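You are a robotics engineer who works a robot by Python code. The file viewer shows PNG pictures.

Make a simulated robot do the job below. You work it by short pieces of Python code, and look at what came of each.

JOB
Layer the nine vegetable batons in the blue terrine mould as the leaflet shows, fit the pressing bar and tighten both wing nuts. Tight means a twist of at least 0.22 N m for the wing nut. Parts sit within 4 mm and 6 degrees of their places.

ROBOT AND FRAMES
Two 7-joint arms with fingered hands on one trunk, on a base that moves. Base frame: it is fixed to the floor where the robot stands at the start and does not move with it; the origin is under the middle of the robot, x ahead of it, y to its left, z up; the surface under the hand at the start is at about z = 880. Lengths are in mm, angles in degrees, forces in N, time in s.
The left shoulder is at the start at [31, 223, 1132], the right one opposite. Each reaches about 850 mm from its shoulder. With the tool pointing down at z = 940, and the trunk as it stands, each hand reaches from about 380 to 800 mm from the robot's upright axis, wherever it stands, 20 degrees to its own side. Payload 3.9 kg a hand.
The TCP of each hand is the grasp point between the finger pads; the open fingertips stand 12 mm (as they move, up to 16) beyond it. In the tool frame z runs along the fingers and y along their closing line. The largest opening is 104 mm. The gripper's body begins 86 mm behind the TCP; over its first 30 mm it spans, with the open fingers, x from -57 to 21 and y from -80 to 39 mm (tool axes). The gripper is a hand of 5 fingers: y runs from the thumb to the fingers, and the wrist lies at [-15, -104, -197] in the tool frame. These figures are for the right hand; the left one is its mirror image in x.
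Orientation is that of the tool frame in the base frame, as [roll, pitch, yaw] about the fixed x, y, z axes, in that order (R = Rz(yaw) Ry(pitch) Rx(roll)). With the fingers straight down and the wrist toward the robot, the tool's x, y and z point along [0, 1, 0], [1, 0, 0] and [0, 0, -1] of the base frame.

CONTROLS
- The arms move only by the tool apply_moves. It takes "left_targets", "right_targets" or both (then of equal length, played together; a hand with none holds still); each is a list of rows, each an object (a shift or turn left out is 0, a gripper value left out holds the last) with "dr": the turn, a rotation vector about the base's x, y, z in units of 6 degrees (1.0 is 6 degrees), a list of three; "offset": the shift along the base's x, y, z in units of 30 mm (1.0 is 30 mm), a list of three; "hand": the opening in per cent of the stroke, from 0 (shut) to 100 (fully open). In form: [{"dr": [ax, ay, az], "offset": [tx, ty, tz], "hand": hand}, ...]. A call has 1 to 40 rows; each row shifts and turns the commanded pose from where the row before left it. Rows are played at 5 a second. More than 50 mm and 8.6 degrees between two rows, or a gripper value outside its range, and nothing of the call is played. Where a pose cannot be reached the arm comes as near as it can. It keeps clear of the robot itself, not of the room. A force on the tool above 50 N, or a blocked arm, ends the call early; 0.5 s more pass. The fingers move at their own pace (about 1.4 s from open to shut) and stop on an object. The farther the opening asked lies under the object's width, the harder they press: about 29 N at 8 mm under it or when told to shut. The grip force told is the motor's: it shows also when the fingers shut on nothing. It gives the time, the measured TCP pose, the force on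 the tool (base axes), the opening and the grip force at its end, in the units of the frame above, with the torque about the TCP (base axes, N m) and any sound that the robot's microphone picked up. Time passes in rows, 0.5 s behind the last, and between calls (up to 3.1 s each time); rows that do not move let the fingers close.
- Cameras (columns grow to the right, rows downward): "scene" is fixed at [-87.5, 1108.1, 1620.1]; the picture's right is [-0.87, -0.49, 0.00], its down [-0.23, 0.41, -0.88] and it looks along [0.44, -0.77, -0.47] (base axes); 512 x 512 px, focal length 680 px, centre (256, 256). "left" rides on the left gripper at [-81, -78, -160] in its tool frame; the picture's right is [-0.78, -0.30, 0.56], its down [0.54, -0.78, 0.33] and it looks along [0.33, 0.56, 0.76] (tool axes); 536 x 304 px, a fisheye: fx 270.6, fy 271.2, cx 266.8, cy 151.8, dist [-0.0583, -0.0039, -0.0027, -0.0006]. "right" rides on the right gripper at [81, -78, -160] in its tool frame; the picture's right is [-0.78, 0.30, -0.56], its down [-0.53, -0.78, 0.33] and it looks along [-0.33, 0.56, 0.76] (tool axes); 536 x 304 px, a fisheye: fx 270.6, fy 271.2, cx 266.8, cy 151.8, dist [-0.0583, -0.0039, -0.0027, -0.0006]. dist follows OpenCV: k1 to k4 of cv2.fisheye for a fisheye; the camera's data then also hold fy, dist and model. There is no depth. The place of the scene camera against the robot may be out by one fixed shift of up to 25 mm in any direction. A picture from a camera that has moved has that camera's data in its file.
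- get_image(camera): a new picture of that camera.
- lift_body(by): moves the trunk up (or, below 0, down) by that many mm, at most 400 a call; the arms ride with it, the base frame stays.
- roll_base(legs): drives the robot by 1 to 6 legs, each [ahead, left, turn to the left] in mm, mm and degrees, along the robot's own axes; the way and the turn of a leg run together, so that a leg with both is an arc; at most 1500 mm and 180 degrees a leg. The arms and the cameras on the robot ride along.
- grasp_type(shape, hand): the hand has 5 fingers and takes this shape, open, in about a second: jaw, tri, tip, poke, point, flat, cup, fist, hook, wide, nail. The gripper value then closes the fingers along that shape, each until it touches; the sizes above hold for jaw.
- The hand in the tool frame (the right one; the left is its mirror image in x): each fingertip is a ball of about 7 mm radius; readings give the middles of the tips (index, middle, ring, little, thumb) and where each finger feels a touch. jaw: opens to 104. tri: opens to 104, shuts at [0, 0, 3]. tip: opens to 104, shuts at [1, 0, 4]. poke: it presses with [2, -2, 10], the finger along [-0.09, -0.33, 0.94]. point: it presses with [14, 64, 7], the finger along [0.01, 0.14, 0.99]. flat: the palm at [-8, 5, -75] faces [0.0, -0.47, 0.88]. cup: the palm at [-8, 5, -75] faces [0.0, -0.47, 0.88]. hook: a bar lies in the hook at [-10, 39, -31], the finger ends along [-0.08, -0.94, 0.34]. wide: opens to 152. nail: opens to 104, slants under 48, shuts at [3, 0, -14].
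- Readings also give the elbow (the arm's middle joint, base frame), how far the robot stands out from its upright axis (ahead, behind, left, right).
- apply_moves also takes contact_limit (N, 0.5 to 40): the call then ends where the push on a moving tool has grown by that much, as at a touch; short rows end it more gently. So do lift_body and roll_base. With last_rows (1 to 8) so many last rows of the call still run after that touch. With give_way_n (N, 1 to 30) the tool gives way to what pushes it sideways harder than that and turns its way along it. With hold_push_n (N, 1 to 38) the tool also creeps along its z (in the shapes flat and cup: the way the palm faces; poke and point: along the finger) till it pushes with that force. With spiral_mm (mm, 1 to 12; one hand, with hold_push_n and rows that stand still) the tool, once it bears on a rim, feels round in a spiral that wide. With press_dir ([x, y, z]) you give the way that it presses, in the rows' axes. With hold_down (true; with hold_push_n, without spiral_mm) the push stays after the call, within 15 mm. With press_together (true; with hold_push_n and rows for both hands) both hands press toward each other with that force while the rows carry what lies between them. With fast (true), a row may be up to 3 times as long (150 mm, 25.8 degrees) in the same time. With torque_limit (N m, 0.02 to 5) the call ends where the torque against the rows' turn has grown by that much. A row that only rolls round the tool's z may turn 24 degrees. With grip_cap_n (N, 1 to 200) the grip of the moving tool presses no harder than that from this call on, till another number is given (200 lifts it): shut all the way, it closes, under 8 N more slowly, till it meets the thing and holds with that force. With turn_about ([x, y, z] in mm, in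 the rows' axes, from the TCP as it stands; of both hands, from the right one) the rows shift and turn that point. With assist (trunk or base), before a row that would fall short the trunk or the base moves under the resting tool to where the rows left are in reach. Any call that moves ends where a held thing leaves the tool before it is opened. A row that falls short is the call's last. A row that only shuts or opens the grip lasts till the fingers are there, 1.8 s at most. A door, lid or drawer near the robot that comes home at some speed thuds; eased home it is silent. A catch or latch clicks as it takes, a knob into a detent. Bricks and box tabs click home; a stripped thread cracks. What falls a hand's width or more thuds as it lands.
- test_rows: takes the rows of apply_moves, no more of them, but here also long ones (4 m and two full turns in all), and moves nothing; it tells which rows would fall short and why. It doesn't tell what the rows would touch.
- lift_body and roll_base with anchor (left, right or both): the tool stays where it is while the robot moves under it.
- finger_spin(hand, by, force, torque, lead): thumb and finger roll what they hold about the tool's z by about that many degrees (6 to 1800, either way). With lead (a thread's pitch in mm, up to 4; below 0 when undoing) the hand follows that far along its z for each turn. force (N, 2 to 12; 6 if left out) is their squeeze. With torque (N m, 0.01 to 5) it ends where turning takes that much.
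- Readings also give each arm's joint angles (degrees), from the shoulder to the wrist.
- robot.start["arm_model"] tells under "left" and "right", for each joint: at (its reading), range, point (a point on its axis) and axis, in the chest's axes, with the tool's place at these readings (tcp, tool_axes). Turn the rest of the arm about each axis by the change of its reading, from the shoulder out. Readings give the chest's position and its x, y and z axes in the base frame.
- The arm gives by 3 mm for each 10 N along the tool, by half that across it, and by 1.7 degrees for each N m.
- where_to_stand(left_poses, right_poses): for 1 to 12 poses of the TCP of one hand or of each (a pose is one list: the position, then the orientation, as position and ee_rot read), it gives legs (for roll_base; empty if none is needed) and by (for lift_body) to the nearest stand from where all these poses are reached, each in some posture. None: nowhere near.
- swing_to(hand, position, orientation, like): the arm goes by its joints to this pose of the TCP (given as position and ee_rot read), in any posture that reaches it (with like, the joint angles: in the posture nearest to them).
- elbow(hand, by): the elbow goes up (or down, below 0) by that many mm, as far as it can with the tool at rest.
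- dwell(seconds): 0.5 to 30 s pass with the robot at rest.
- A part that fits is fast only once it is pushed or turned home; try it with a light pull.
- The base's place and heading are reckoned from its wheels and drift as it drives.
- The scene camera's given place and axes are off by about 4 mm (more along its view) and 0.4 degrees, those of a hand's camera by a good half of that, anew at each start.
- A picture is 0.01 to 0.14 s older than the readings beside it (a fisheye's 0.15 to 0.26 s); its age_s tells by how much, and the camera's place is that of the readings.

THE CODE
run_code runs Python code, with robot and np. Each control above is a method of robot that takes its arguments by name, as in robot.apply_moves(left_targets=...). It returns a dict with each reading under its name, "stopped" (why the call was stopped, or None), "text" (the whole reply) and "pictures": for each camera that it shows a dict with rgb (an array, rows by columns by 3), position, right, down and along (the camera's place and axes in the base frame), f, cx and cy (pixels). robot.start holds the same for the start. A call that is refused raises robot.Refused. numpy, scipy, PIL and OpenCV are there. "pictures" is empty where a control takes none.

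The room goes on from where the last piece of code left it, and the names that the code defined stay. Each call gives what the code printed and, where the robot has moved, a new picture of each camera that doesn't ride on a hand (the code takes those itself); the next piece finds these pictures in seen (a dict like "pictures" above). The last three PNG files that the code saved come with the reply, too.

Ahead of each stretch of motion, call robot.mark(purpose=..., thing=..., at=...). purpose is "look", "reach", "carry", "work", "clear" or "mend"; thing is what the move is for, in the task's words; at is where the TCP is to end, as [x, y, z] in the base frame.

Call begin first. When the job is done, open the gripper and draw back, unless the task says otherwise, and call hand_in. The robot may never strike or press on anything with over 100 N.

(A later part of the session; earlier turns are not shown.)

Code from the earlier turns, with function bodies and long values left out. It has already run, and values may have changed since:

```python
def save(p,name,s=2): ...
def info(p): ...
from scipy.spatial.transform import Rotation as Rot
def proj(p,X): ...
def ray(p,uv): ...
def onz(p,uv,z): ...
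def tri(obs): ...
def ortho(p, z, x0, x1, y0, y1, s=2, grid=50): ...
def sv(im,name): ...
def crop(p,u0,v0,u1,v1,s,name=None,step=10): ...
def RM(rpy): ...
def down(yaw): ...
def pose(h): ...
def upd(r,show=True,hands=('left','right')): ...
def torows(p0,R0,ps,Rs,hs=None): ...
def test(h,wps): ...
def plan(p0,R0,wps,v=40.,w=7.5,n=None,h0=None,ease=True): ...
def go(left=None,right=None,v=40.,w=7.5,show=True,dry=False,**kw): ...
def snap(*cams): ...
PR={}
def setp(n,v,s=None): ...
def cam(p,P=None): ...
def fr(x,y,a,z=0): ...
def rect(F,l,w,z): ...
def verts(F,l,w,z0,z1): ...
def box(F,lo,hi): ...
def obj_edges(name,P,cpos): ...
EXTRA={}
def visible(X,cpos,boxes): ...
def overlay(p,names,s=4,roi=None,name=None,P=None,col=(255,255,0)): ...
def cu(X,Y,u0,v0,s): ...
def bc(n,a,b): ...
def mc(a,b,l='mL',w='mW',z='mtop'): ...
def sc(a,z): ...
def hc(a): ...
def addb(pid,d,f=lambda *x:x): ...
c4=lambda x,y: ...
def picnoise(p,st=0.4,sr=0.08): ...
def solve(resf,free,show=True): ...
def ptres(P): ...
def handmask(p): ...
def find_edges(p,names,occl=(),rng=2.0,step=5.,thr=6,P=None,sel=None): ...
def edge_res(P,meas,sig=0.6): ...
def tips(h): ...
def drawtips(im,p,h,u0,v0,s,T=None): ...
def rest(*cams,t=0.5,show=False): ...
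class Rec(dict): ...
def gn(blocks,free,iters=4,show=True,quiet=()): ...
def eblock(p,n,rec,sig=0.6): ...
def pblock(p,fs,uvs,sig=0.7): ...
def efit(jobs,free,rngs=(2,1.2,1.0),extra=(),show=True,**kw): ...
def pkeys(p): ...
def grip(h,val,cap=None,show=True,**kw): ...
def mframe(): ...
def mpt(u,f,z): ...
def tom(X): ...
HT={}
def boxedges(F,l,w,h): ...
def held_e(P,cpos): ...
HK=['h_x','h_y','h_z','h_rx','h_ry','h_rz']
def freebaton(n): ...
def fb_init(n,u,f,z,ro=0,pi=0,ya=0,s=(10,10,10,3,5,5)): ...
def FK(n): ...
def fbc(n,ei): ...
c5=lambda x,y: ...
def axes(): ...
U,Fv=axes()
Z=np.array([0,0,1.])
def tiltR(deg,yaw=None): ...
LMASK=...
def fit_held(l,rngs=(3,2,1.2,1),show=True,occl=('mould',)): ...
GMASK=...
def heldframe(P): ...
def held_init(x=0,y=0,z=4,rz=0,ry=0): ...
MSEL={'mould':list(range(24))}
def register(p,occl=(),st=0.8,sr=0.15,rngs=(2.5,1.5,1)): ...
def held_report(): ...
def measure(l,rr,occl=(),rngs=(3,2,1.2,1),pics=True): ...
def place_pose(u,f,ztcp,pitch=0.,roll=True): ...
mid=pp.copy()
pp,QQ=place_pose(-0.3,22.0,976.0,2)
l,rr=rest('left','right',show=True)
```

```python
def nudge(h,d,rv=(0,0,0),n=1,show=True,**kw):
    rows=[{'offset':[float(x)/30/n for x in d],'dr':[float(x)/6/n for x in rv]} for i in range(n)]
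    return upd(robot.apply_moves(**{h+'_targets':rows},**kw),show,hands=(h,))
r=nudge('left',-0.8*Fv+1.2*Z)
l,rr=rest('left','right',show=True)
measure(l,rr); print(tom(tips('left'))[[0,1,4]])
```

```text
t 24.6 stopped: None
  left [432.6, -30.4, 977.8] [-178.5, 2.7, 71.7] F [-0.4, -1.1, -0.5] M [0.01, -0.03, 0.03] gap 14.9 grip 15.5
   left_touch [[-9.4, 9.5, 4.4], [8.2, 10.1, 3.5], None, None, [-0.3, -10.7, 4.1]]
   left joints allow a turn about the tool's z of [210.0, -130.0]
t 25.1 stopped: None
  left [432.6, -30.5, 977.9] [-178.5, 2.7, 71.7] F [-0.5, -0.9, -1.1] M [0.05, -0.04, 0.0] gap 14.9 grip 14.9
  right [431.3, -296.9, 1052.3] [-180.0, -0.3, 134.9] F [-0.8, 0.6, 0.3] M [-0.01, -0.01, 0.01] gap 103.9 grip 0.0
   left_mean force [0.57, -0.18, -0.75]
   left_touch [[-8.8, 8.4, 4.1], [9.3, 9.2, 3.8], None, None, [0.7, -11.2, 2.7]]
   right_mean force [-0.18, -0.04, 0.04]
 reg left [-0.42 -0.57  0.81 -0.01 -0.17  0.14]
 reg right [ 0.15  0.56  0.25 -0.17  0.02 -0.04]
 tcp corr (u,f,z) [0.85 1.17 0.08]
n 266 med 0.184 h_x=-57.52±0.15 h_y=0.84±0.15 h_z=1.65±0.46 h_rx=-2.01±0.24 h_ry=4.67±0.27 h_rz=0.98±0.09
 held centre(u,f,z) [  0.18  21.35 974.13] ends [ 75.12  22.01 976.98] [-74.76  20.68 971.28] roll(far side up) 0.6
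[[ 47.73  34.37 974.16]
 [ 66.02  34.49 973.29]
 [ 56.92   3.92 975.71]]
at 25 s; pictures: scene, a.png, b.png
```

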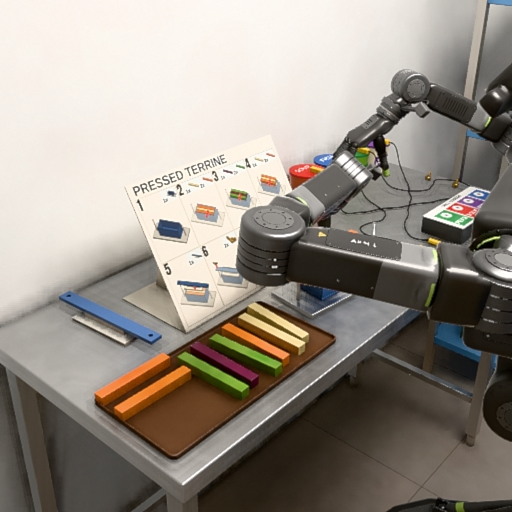

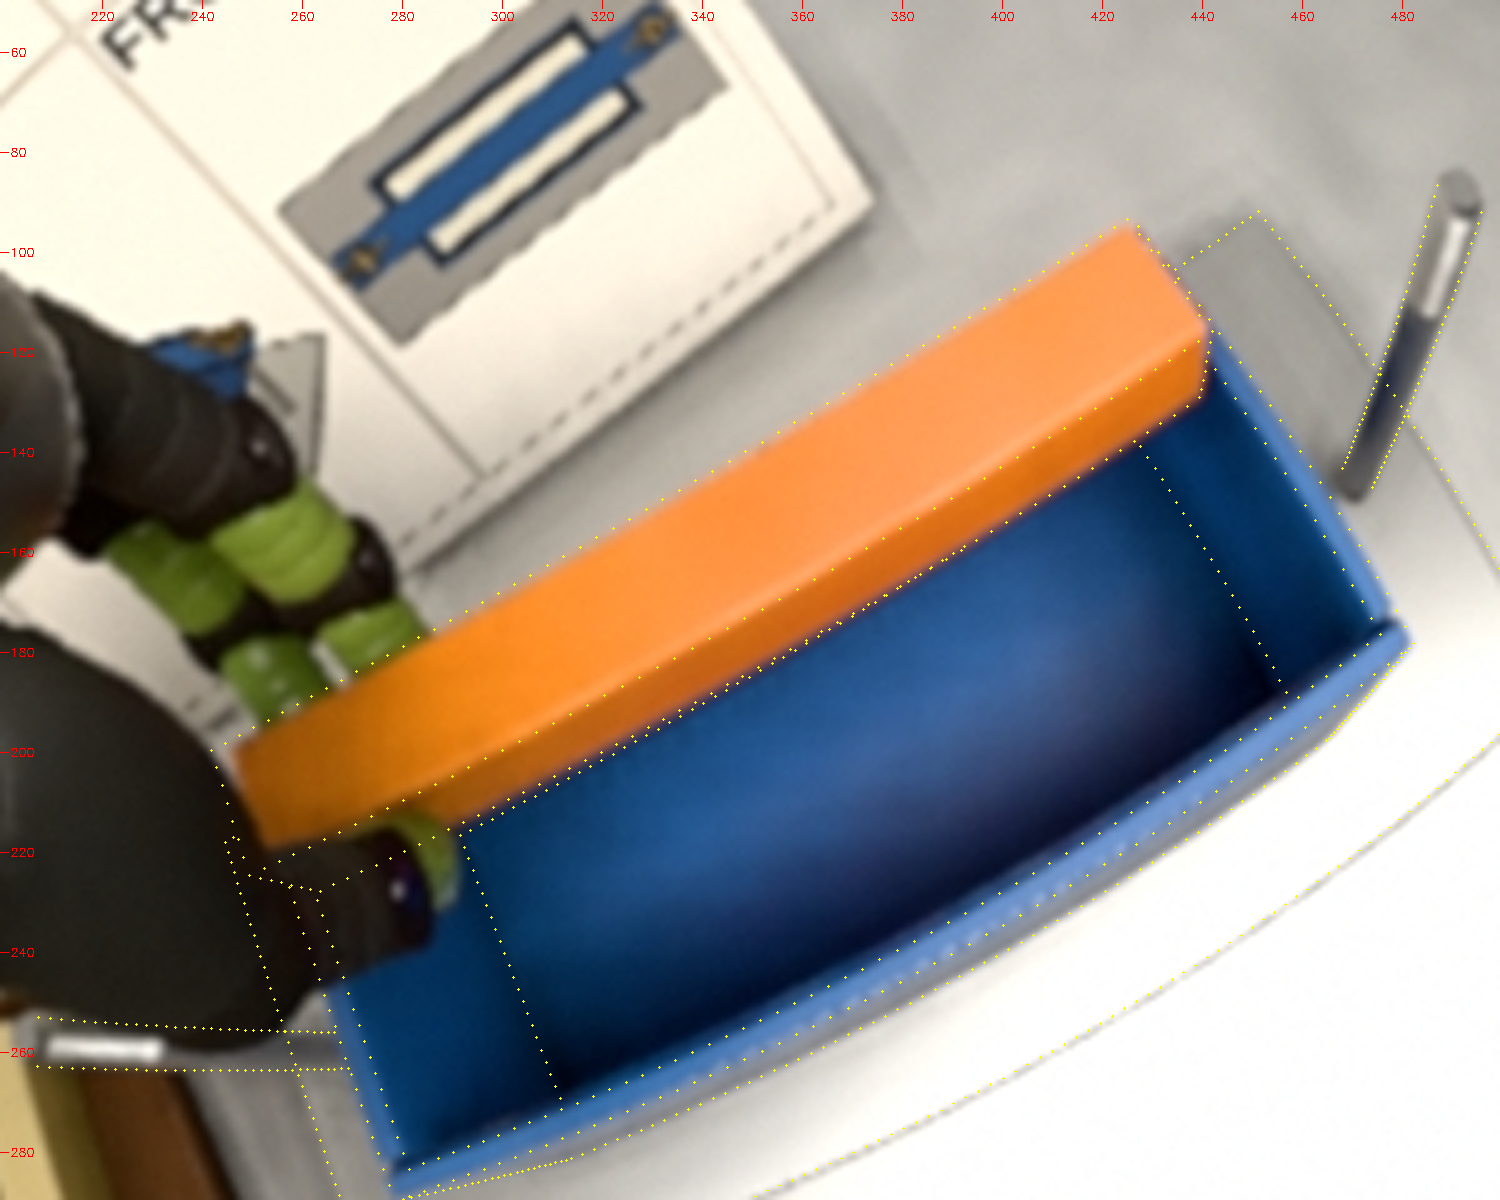

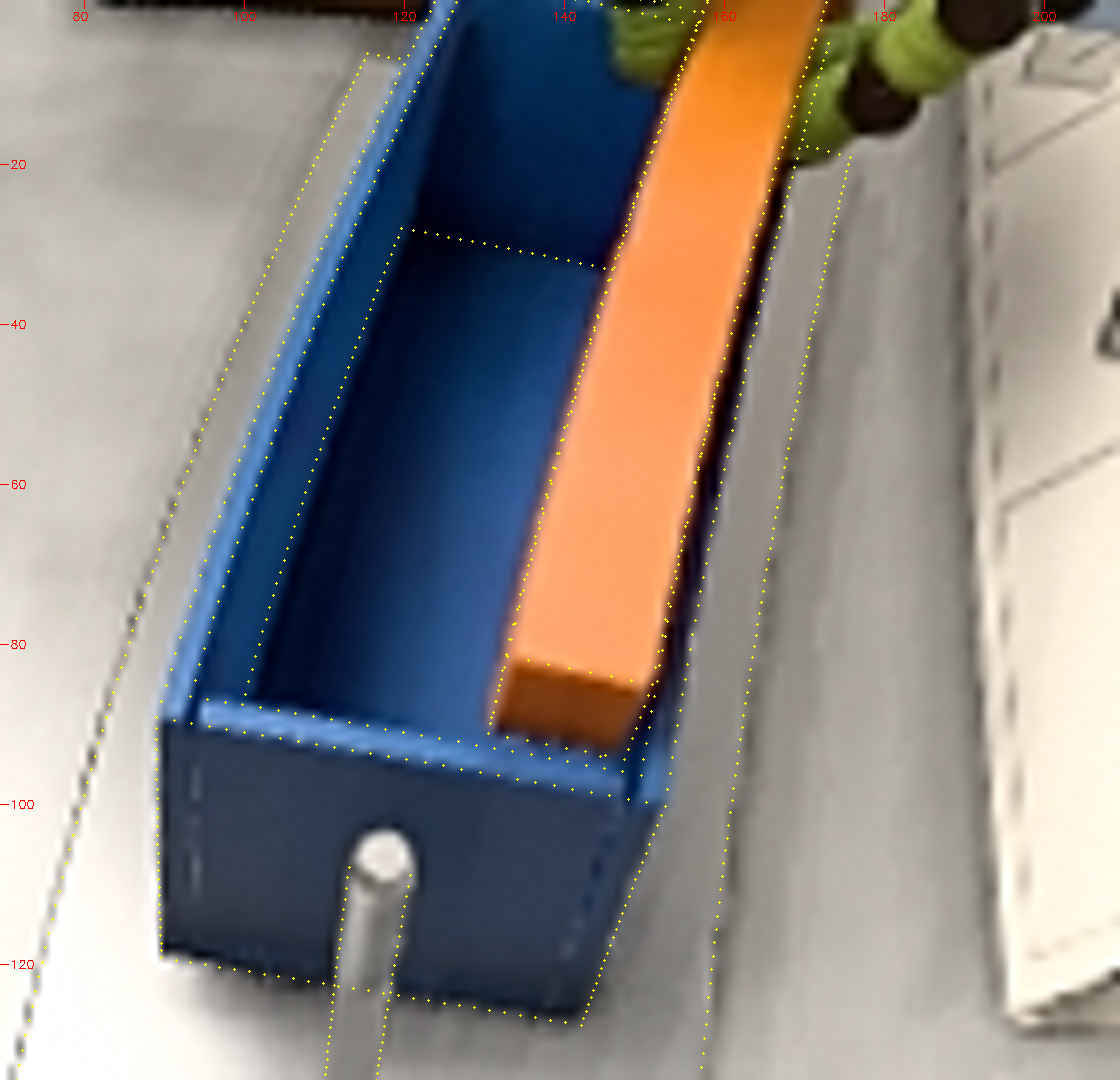

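```python
robot.mark(purpose='clear',thing='orange baton',at=list(pose('left')[0]))
r=grip('left',30)
l,rr=rest('left','right',show=True)
fb_init('A',0,21.5,907,s=(3,3,3,2,2,2))
l['maskpoly']=LMASK
overlay(l,['A','mould'],5,(200,50,500,290),'a.png'); overlay(rr,['A','mould'],8,(70,0,210,135),'b.png')
```

```text
t 26.9 stopped: None
  left [432.6, -30.5, 978.1] [-178.5, 2.7, 71.7] F [0.3, 0.7, 0.6] M [-0.04, 0.01, 0.02] gap 29.6 grip 0.0
   left_mean force [-0.13, 0.07, -0.19]
   right_mean force [-0.17, -0.03, -0.04]
   left joints allow a turn about the tool's z of [210.0, -130.0]
  tips [[-8.7, 22.8, 4.5], [9.2, 21.6, 3.8], [25.8, -6.7, -56.7], [36.7, -8.4, -63.7], [1.5, -23.5, 2.7]]
t 27.4 stopped: None
  left [432.6, -30.5, 978.1] [-178.5, 2.7, 71.7] F [0.2, -1.0, -0.4] M [0.01, -0.03, 0.04] gap 29.6 grip 0.1
  right [431.3, -296.9, 1052.3] [-180.0, -0.3, 134.9] F [-0.9, 1.3, -0.1] M [-0.04, 0.02, -0.01] gap 103.9 grip 0.0
   left_mean force [-0.14, -0.04, 0.08]
   right_mean force [0.25, -0.15, -0.02]
at 27 s; pictures: scene, a.png, b.png
```

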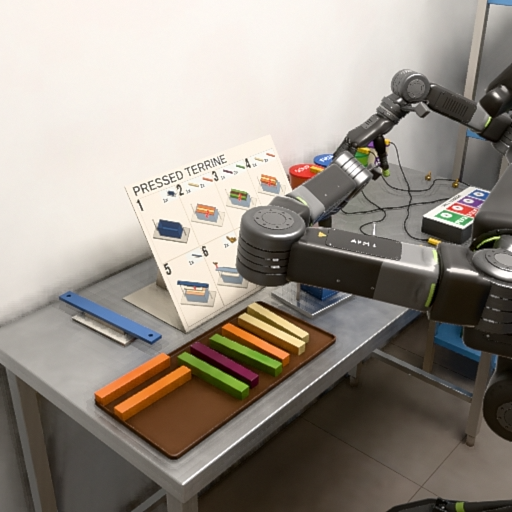

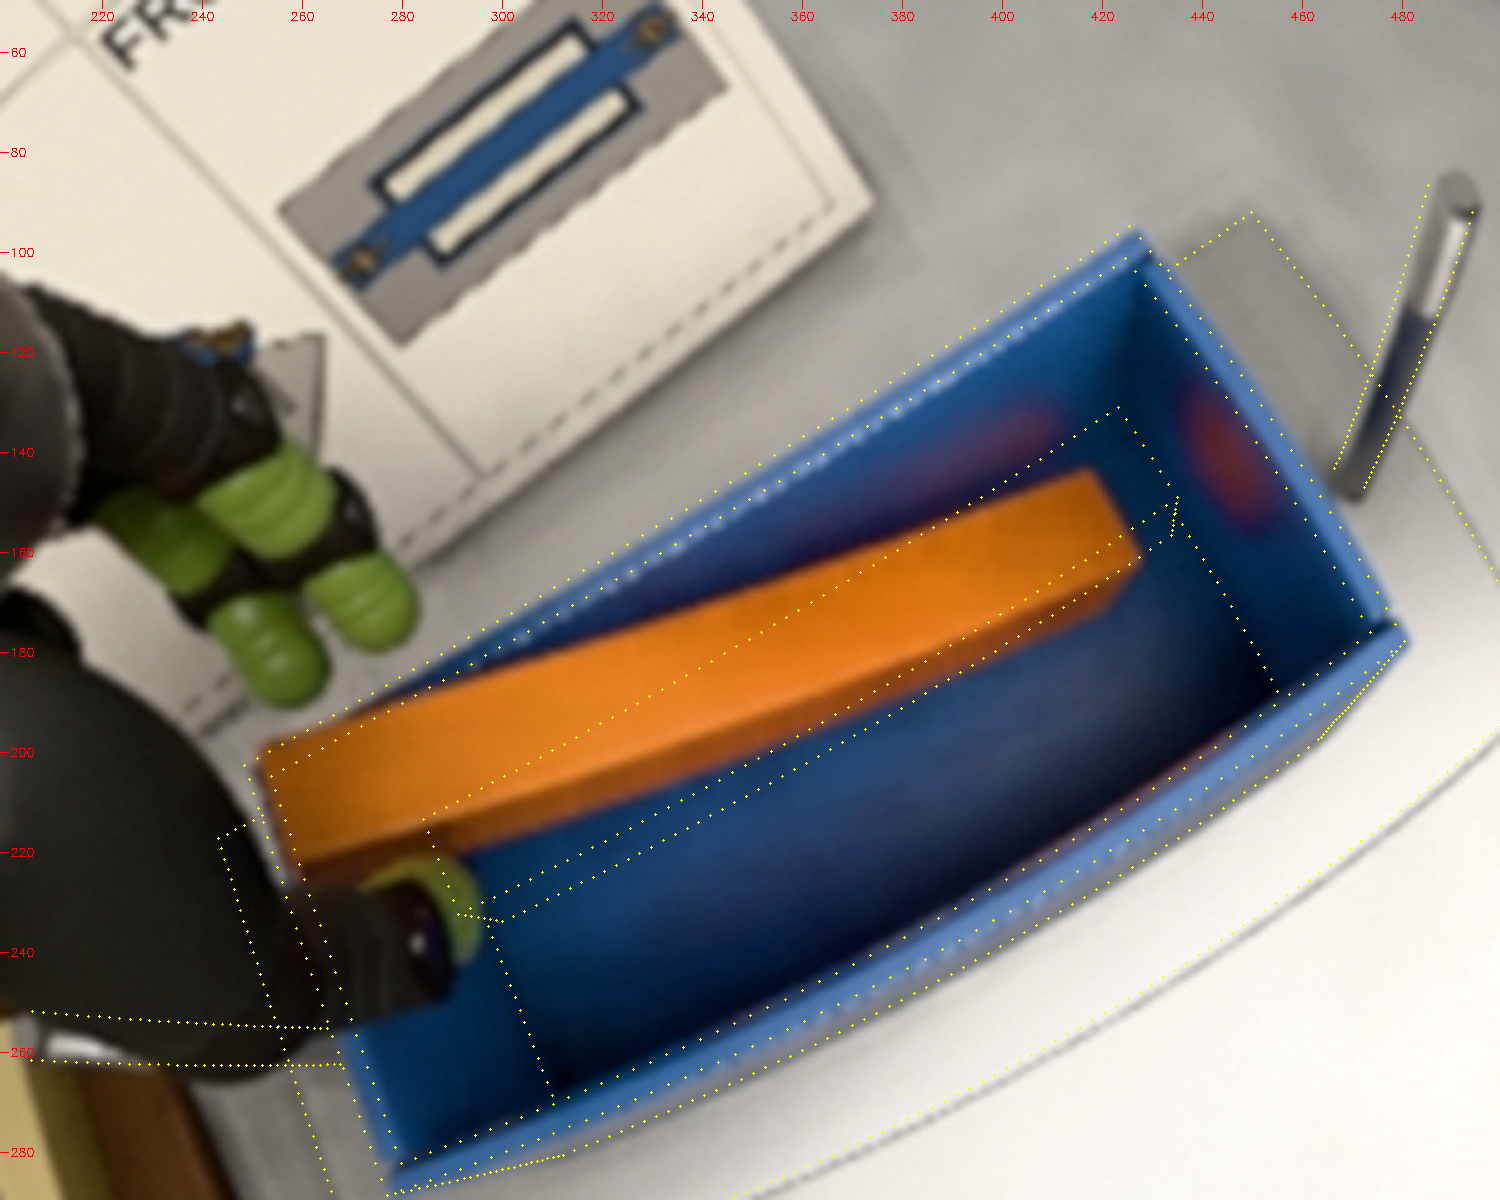

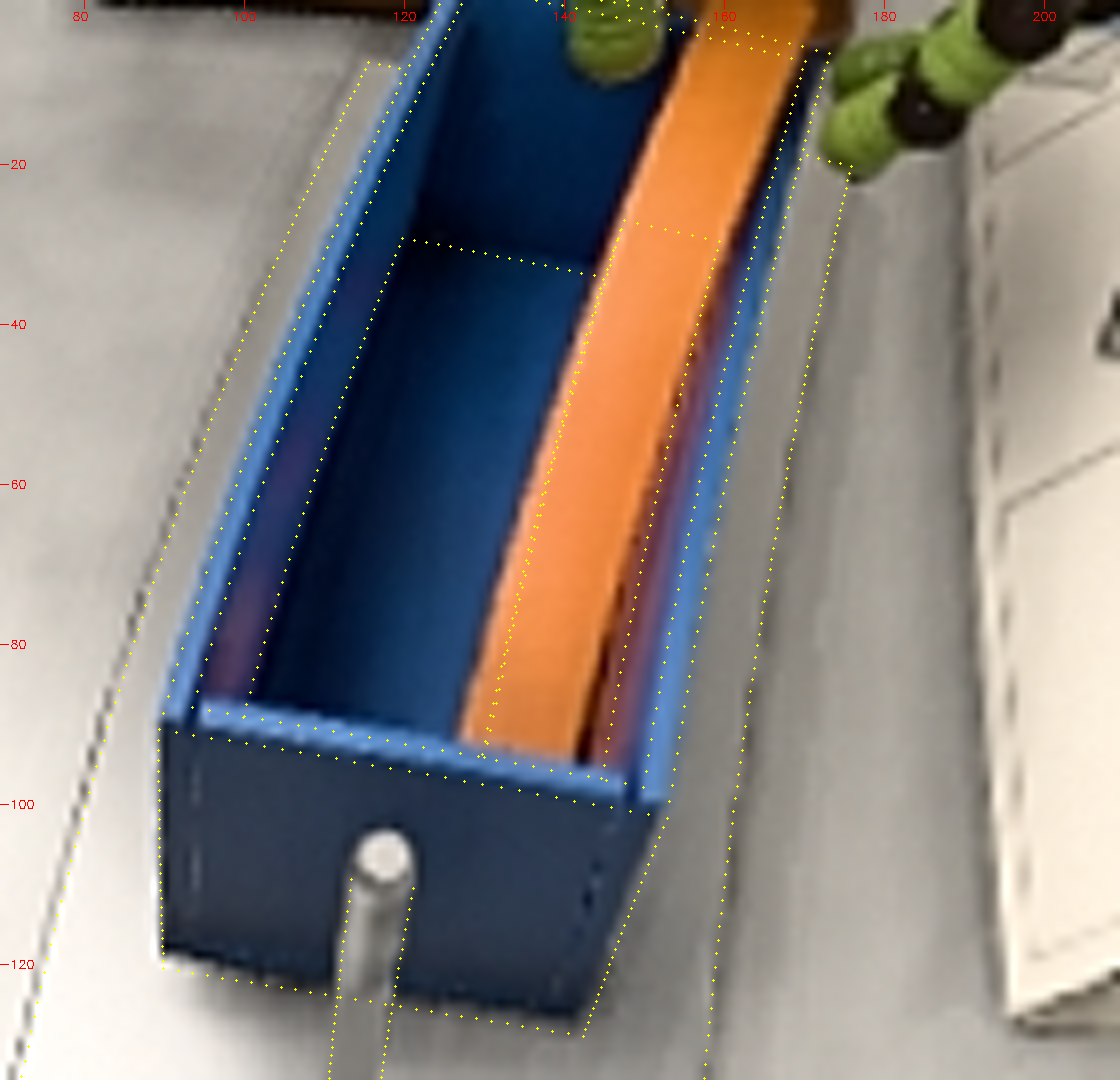

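```python
fb_init('A',8,20,942,0,-26.5,0)
c5=lambda x,y:cu(x,y,200,50,5)
register(l,['A']); register(rr,['A'])
pb=[pblock(l,[fbc('A',5),fbc('A',6),fbc('A',7),fbc('A',1),fbc('A',4)],[c5(1142,558),c5(1089,467),c5(255,745),c5(1104,612),c5(298,866)])]
gn(pb,FK('A'))
bl=efit([(l,['A'],['mould']),(rr,['A'],['mould'])],FK('A'),rngs=(2.5,1.5,1),extra=pb,step=3.)
def corners(n): 
    E=EXTRA[n](PR,None)[0]; return tom(np.array([e[0] for e in E[:8]]))
print(corners('A'))
overlay(l,['A','mould'],5,(200,50,500,290),'a.png'); overlay(rr,['A','mould'],8,(70,0,210,135),'b.png'); crop(l,235,180,315,260,12,'c.png')
```

```text
reg left [-0.62 -0.77  0.8  -0.03 -0.12  0.16]
 reg right [ 0.33  0.77  0.17 -0.17  0.   -0.02]
n 10 med 0.338 A_u=7.85±0.95 A_f=19.83±1.03 A_z=938.88±2.28 A_ro=0.92±1.65 A_pi=-26.99±1.86 A_ya=-1.75±0.81
n 225 med 0.217 A_u=7.69±0.26 A_f=19.69±0.11 A_z=939.82±0.35 A_ro=-1.18±0.31 A_pi=-27.46±0.36 A_ya=-1.89±0.13
[[ 79.25  12.2  965.31]
 [-53.78   7.81 896.14]
 [-54.63  27.89 896.51]
 [ 78.4   32.28 965.68]
 [ 70.    11.48 983.14]
 [-63.03   7.1  913.97]
 [-63.88  27.17 914.34]
 [ 69.15  31.56 983.51]]
at 27 s; pictures: a.png, b.png, c.png
```

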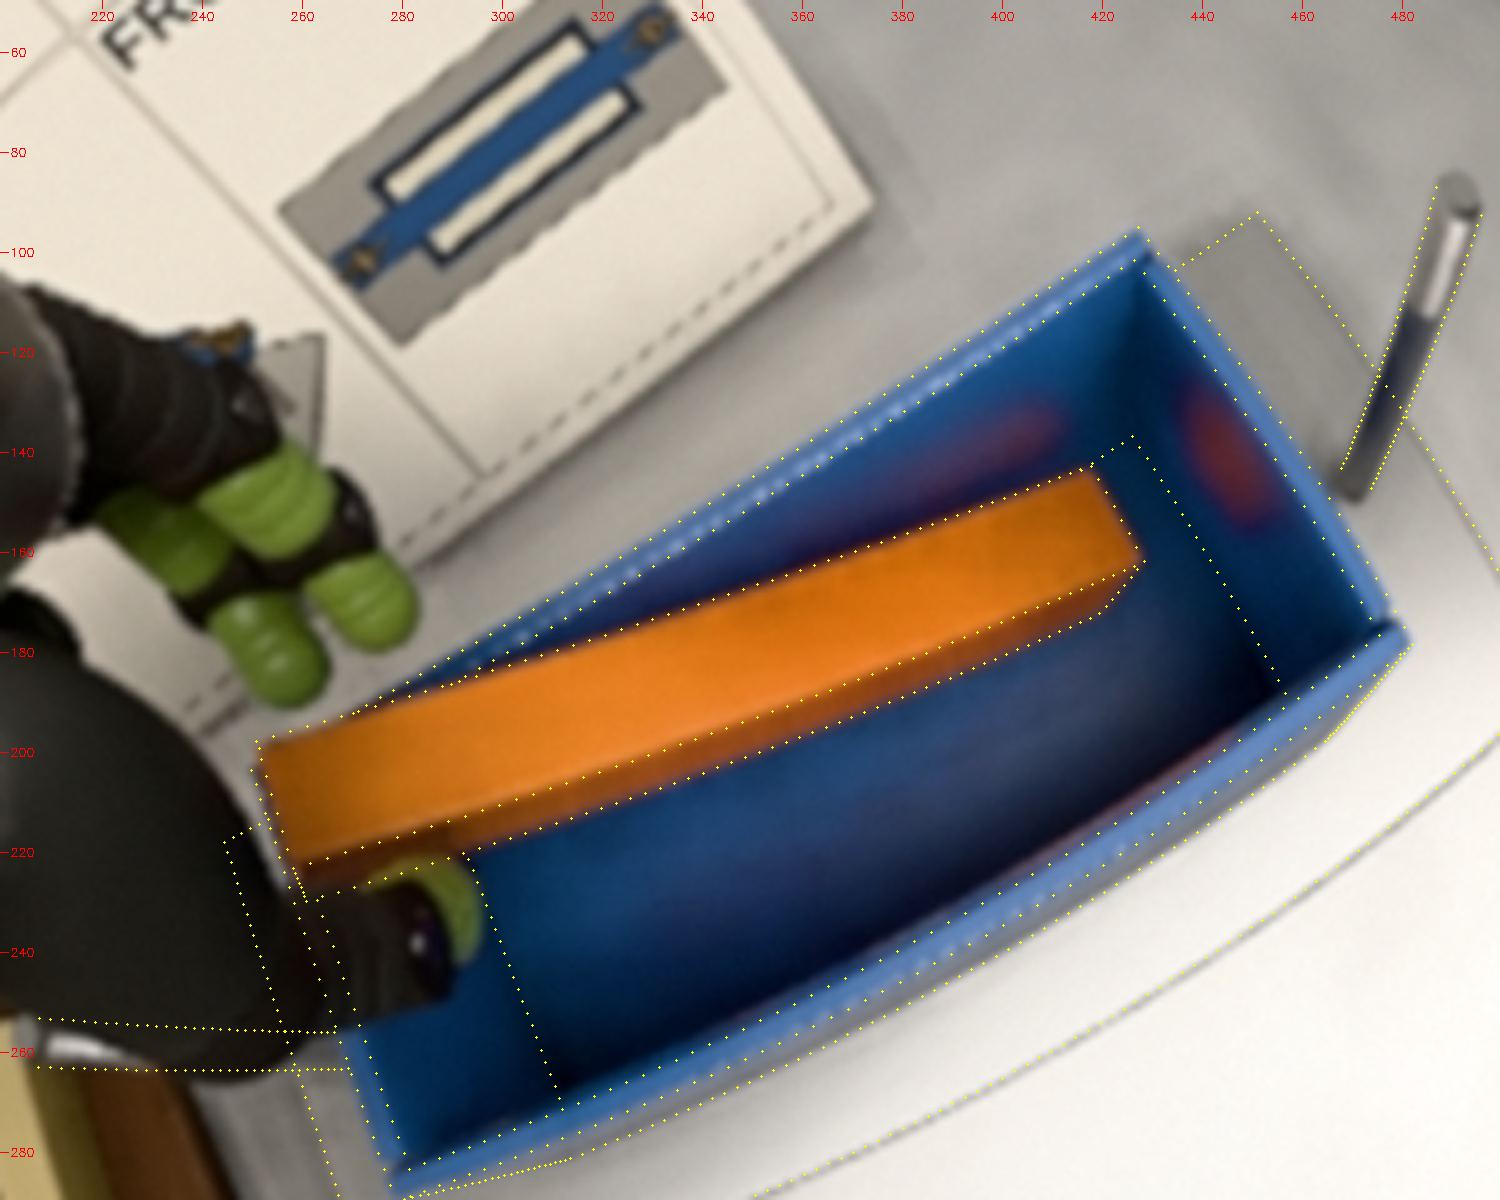

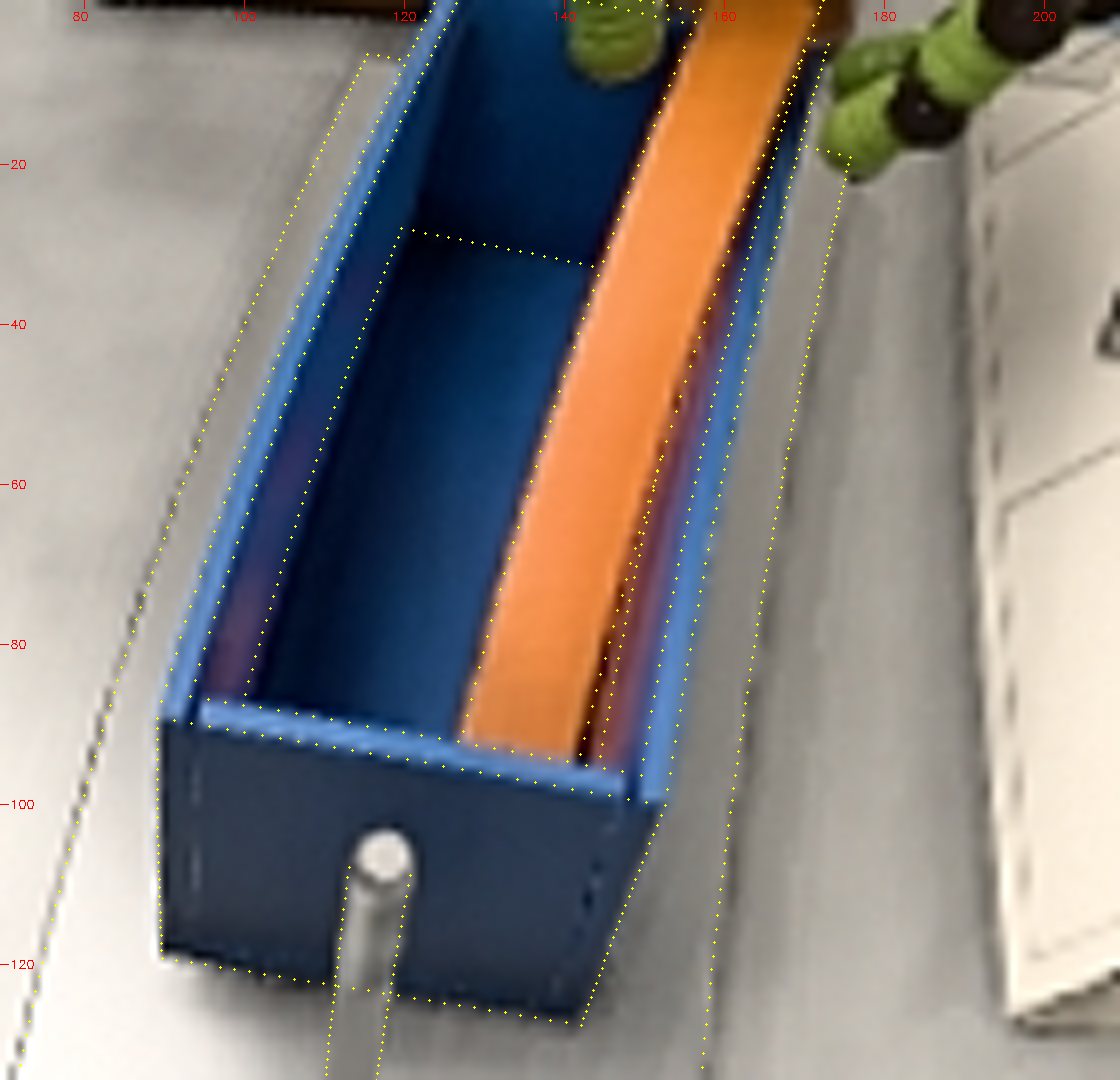

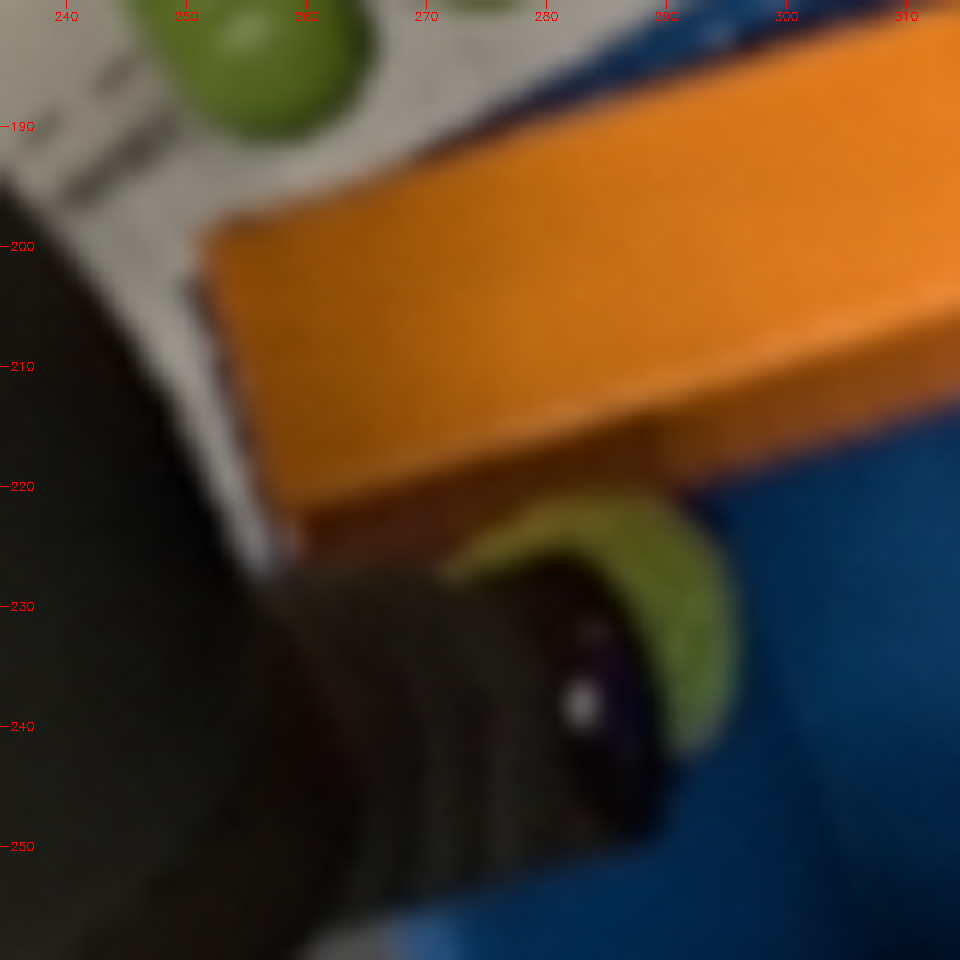

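```python
robot.mark(purpose='mend',thing='orange baton leaning on the rim',at=list(mpt(48,20,977.5)))
Qn=tiltR(5,PR['m_a']+0.3)
pn=mpt(60.3,21.3,977.3)
r=go(left=[(pn,Qn)],v=12,w=5)
print(tom(tips('left'))[[0,1,4]])
r=grip('left',0,8)
l,rr=rest('left','right',show=True); print(tom(tips('left'))[[0,1,4]])
l['maskpoly']=GMASK
register(l,['A']); register(rr,['A'])
overlay(l,['A','mould'],5,(200,50,500,290),'a.png'); overlay(rr,['A','mould'],8,(70,0,210,135),'b.png')
```

```text
t 28.5 stopped: None
  left [434.7, -28.3, 976.5] [179.9, -5.2, 71.4] F [0.0, -0.1, -0.6] M [0.01, 0.02, 0.02] gap 29.6 grip 0.0
   left joints allow a turn about the tool's z of [210.0, -120.0]
[[ 51.48  44.   971.27]
 [ 69.24  42.72 973.59]
 [ 61.28  -2.34 973.91]]
t 30.0 stopped: None
  left [435.1, -28.4, 976.4] [-180.0, -5.0, 71.6] F [2.4, 0.4, 0.5] M [-0.05, -0.01, 0.04] gap 15.0 grip 7.9
   left_mean force [0.46, -0.44, 0.07]
   left_touch [[-12.4, 9.8, 8.3], [7.6, 7.8, 3.5], None, None, [-0.7, -13.1, 3.1]]
   right_mean force [0.02, -0.22, -0.29]
   left joints allow a turn about the tool's z of [210.0, -120.0]
  tips [[-8.7, 12.9, 3.9], [8.3, 13.0, 4.0], [25.3, -7.9, -59.9], [35.4, -7.9, -66.6], [-0.1, -17.3, 2.9]]
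t 30.5 stopped: None
  left [435.1, -28.4, 976.4] [-180.0, -5.0, 71.6] F [2.5, 0.2, -0.7] M [-0.04, -0.02, 0.02] gap 15.0 grip 7.7
  right [431.5, -296.8, 1052.3] [-180.0, -0.3, 134.9] F [0.2, -0.6, 0.0] M [0.02, 0.02, 0.02] gap 103.9 grip 0.0
   left_mean force [2.52, -0.1, -0.2]
   left_touch [[-12.3, 10.0, 8.0], [7.1, 7.7, 3.3], None, None, [-1.5, -11.7, 2.7]]
   right_mean force [0.12, 0.03, 0.1]
[[ 51.45  34.54 971.76]
 [ 68.4   34.5  973.14]
 [ 59.69   4.27 973.5 ]]
 reg left [-0.81 -0.5   0.12  0.12 -0.28  0.02]
 reg right [ 0.15  0.82  0.02 -0.17  0.03  0.  ]
at 31 s; pictures: scene, a.png, b.png
```

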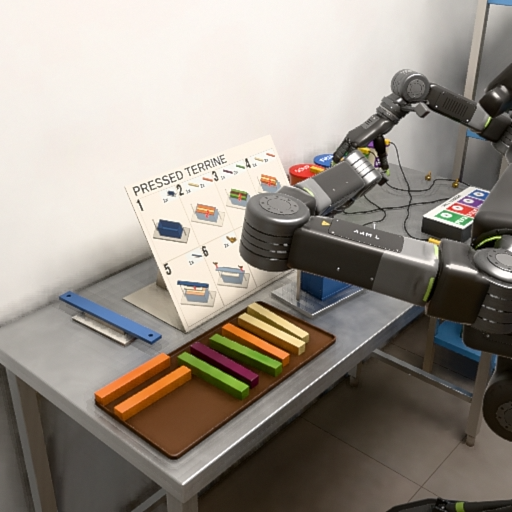

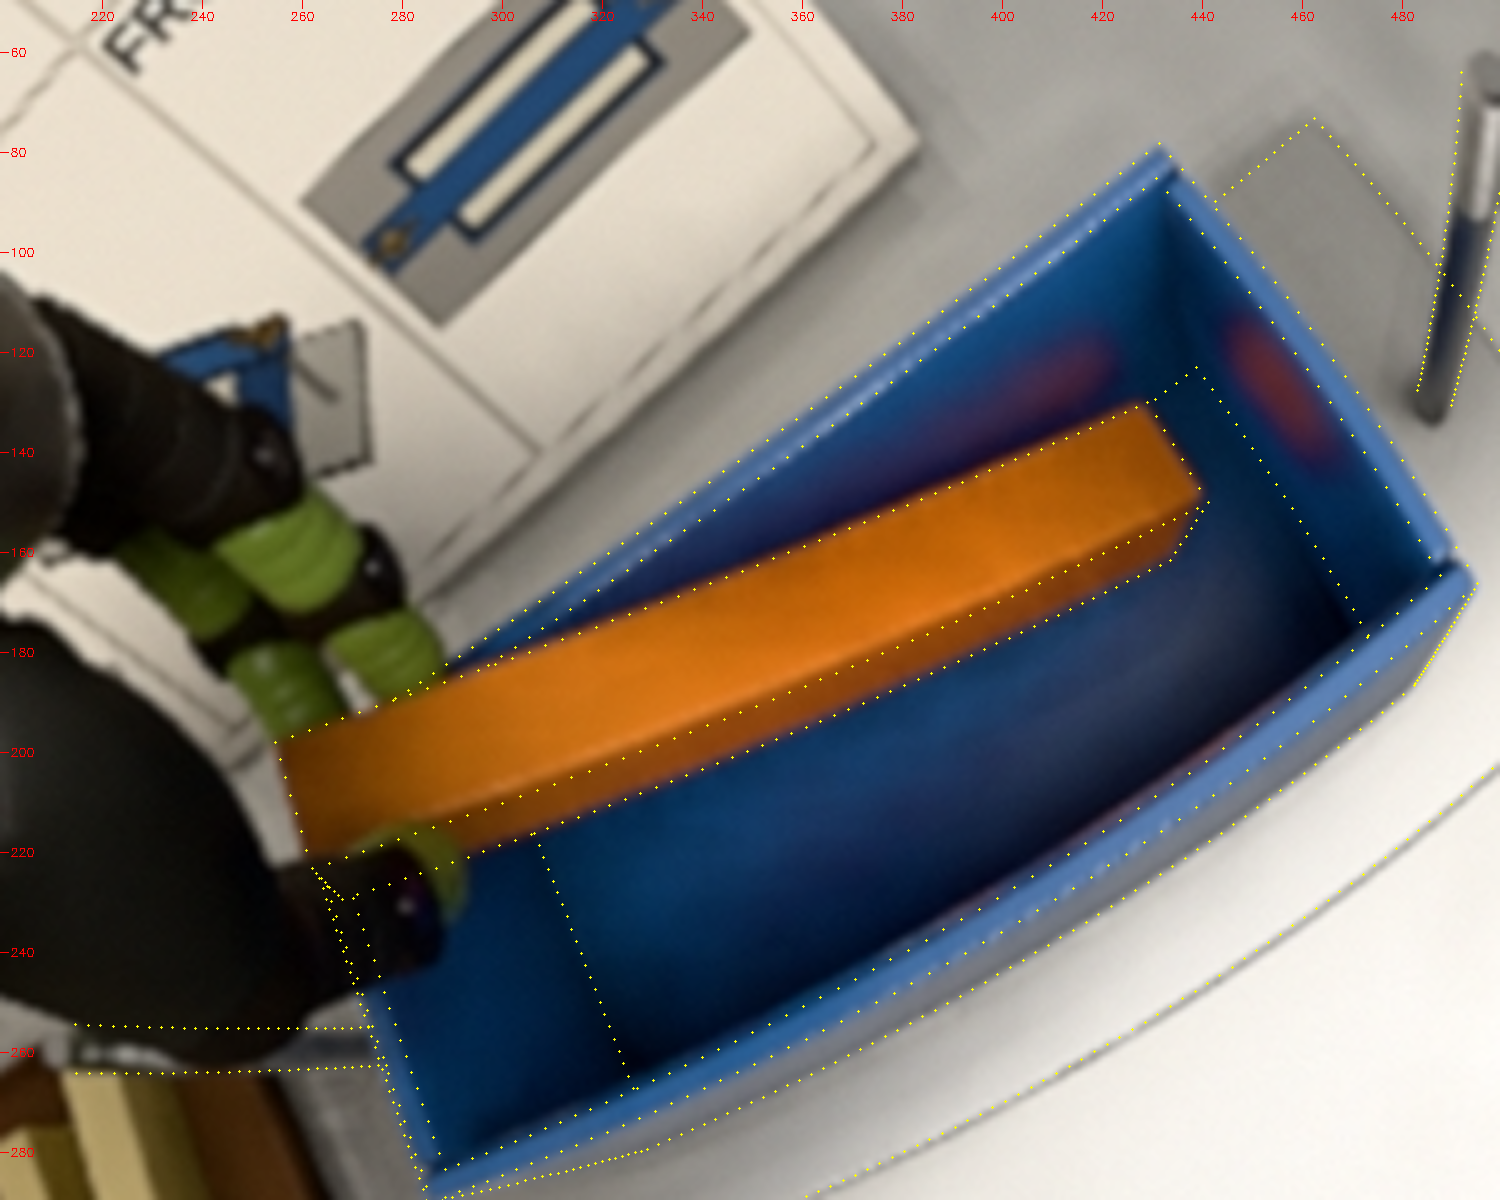

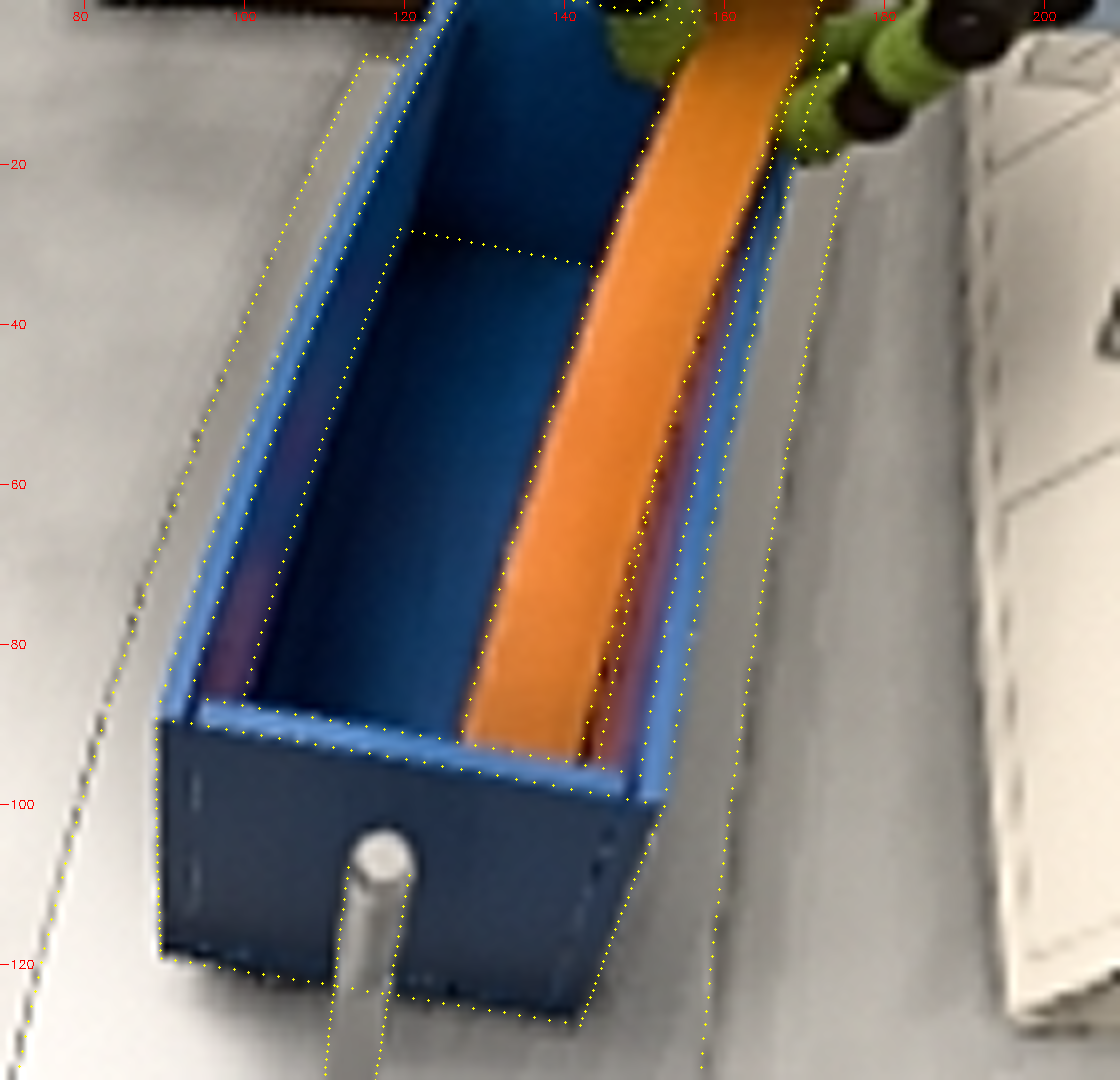

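```python
rows=[{'offset':list((1.2*Z-2*U+0.7*Fv)/30),'dr':[0,0,0.8/6]},{'offset':list((-5.5*U)/30),'dr':[0,0,0.8/6]},{'offset':list((-5.5*U)/30),'dr':[0,0,0.6/6]}]
r=upd(robot.apply_moves(left_targets=rows,contact_limit=6),hands=('left',))
l,rr=rest('left','right',show=True); print(tom(tips('left'))[[0,1,4]])
l['maskpoly']=GMASK
fb_init('A',-5,21,940.5,0,-27.5,0)
register(l,['A']); register(rr,['A'])
bl=efit([(l,['A'],['mould']),(rr,['A'],['mould'])],FK('A'),rngs=(4,2.5,1.5,1),step=3.)
print(corners('A'))
overlay(l,['A','mould'],5,(200,50,500,290),'a.png'); overlay(rr,['A','mould'],8,(70,0,210,135),'b.png')
```

```text
t 31.6 stopped: None
  left [432.3, -40.9, 977.8] [-179.8, -5.3, 73.2] F [0.7, 0.3, -1.0] M [0.01, 0.0, -0.02] gap 15.0 grip 8.2
   left_touch [[-8.9, 6.8, 4.6], [8.3, 6.7, 4.1], None, None, [-0.3, -12.9, 2.7]]
   left joints allow a turn about the tool's z of [220.0, -120.0]
t 32.1 stopped: None
  left [432.4, -40.8, 977.8] [-179.8, -5.3, 73.2] F [-0.9, -1.0, -0.1] M [0.0, 0.0, -0.02] gap 14.9 grip 8.4
  right [431.2, -296.9, 1052.3] [-180.0, -0.3, 134.9] F [-0.1, 0.7, -0.7] M [0.0, 0.02, 0.0] gap 103.9 grip 0.1
   left_mean force [-0.47, 0.23, -0.05]
   left_touch [[-9.3, 6.8, 3.9], [7.5, 7.1, 3.0], None, None, [-0.5, -13.0, 2.3]]
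   right_mean force [0.31, -0.15, -0.18]
[[ 39.07  34.   971.86]
 [ 56.66  34.87 974.39]
 [ 46.29   3.63 974.35]]
 reg left [-0.52 -1.03  0.31  0.04 -0.1   0.05]
 reg right [ 0.12  0.68  0.14 -0.18  0.04  0.  ]
n 244 med 0.246 A_u=-4.04±0.26 A_f=21.13±0.09 A_z=941.42±0.31 A_ro=-0.37±0.29 A_pi=-28.06±0.42 A_ya=-0.83±0.14
[[ 67.04  12.18 967.77]
 [-65.32  10.25 897.22]
 [-65.67  30.35 897.33]
 [ 66.69  32.27 967.89]
 [ 57.59  11.91 985.51]
 [-74.77   9.98 914.95]
 [-75.12  30.08 915.07]
 [ 57.24  32.   985.63]]
at 32 s; pictures: scene, a.png, b.png
```

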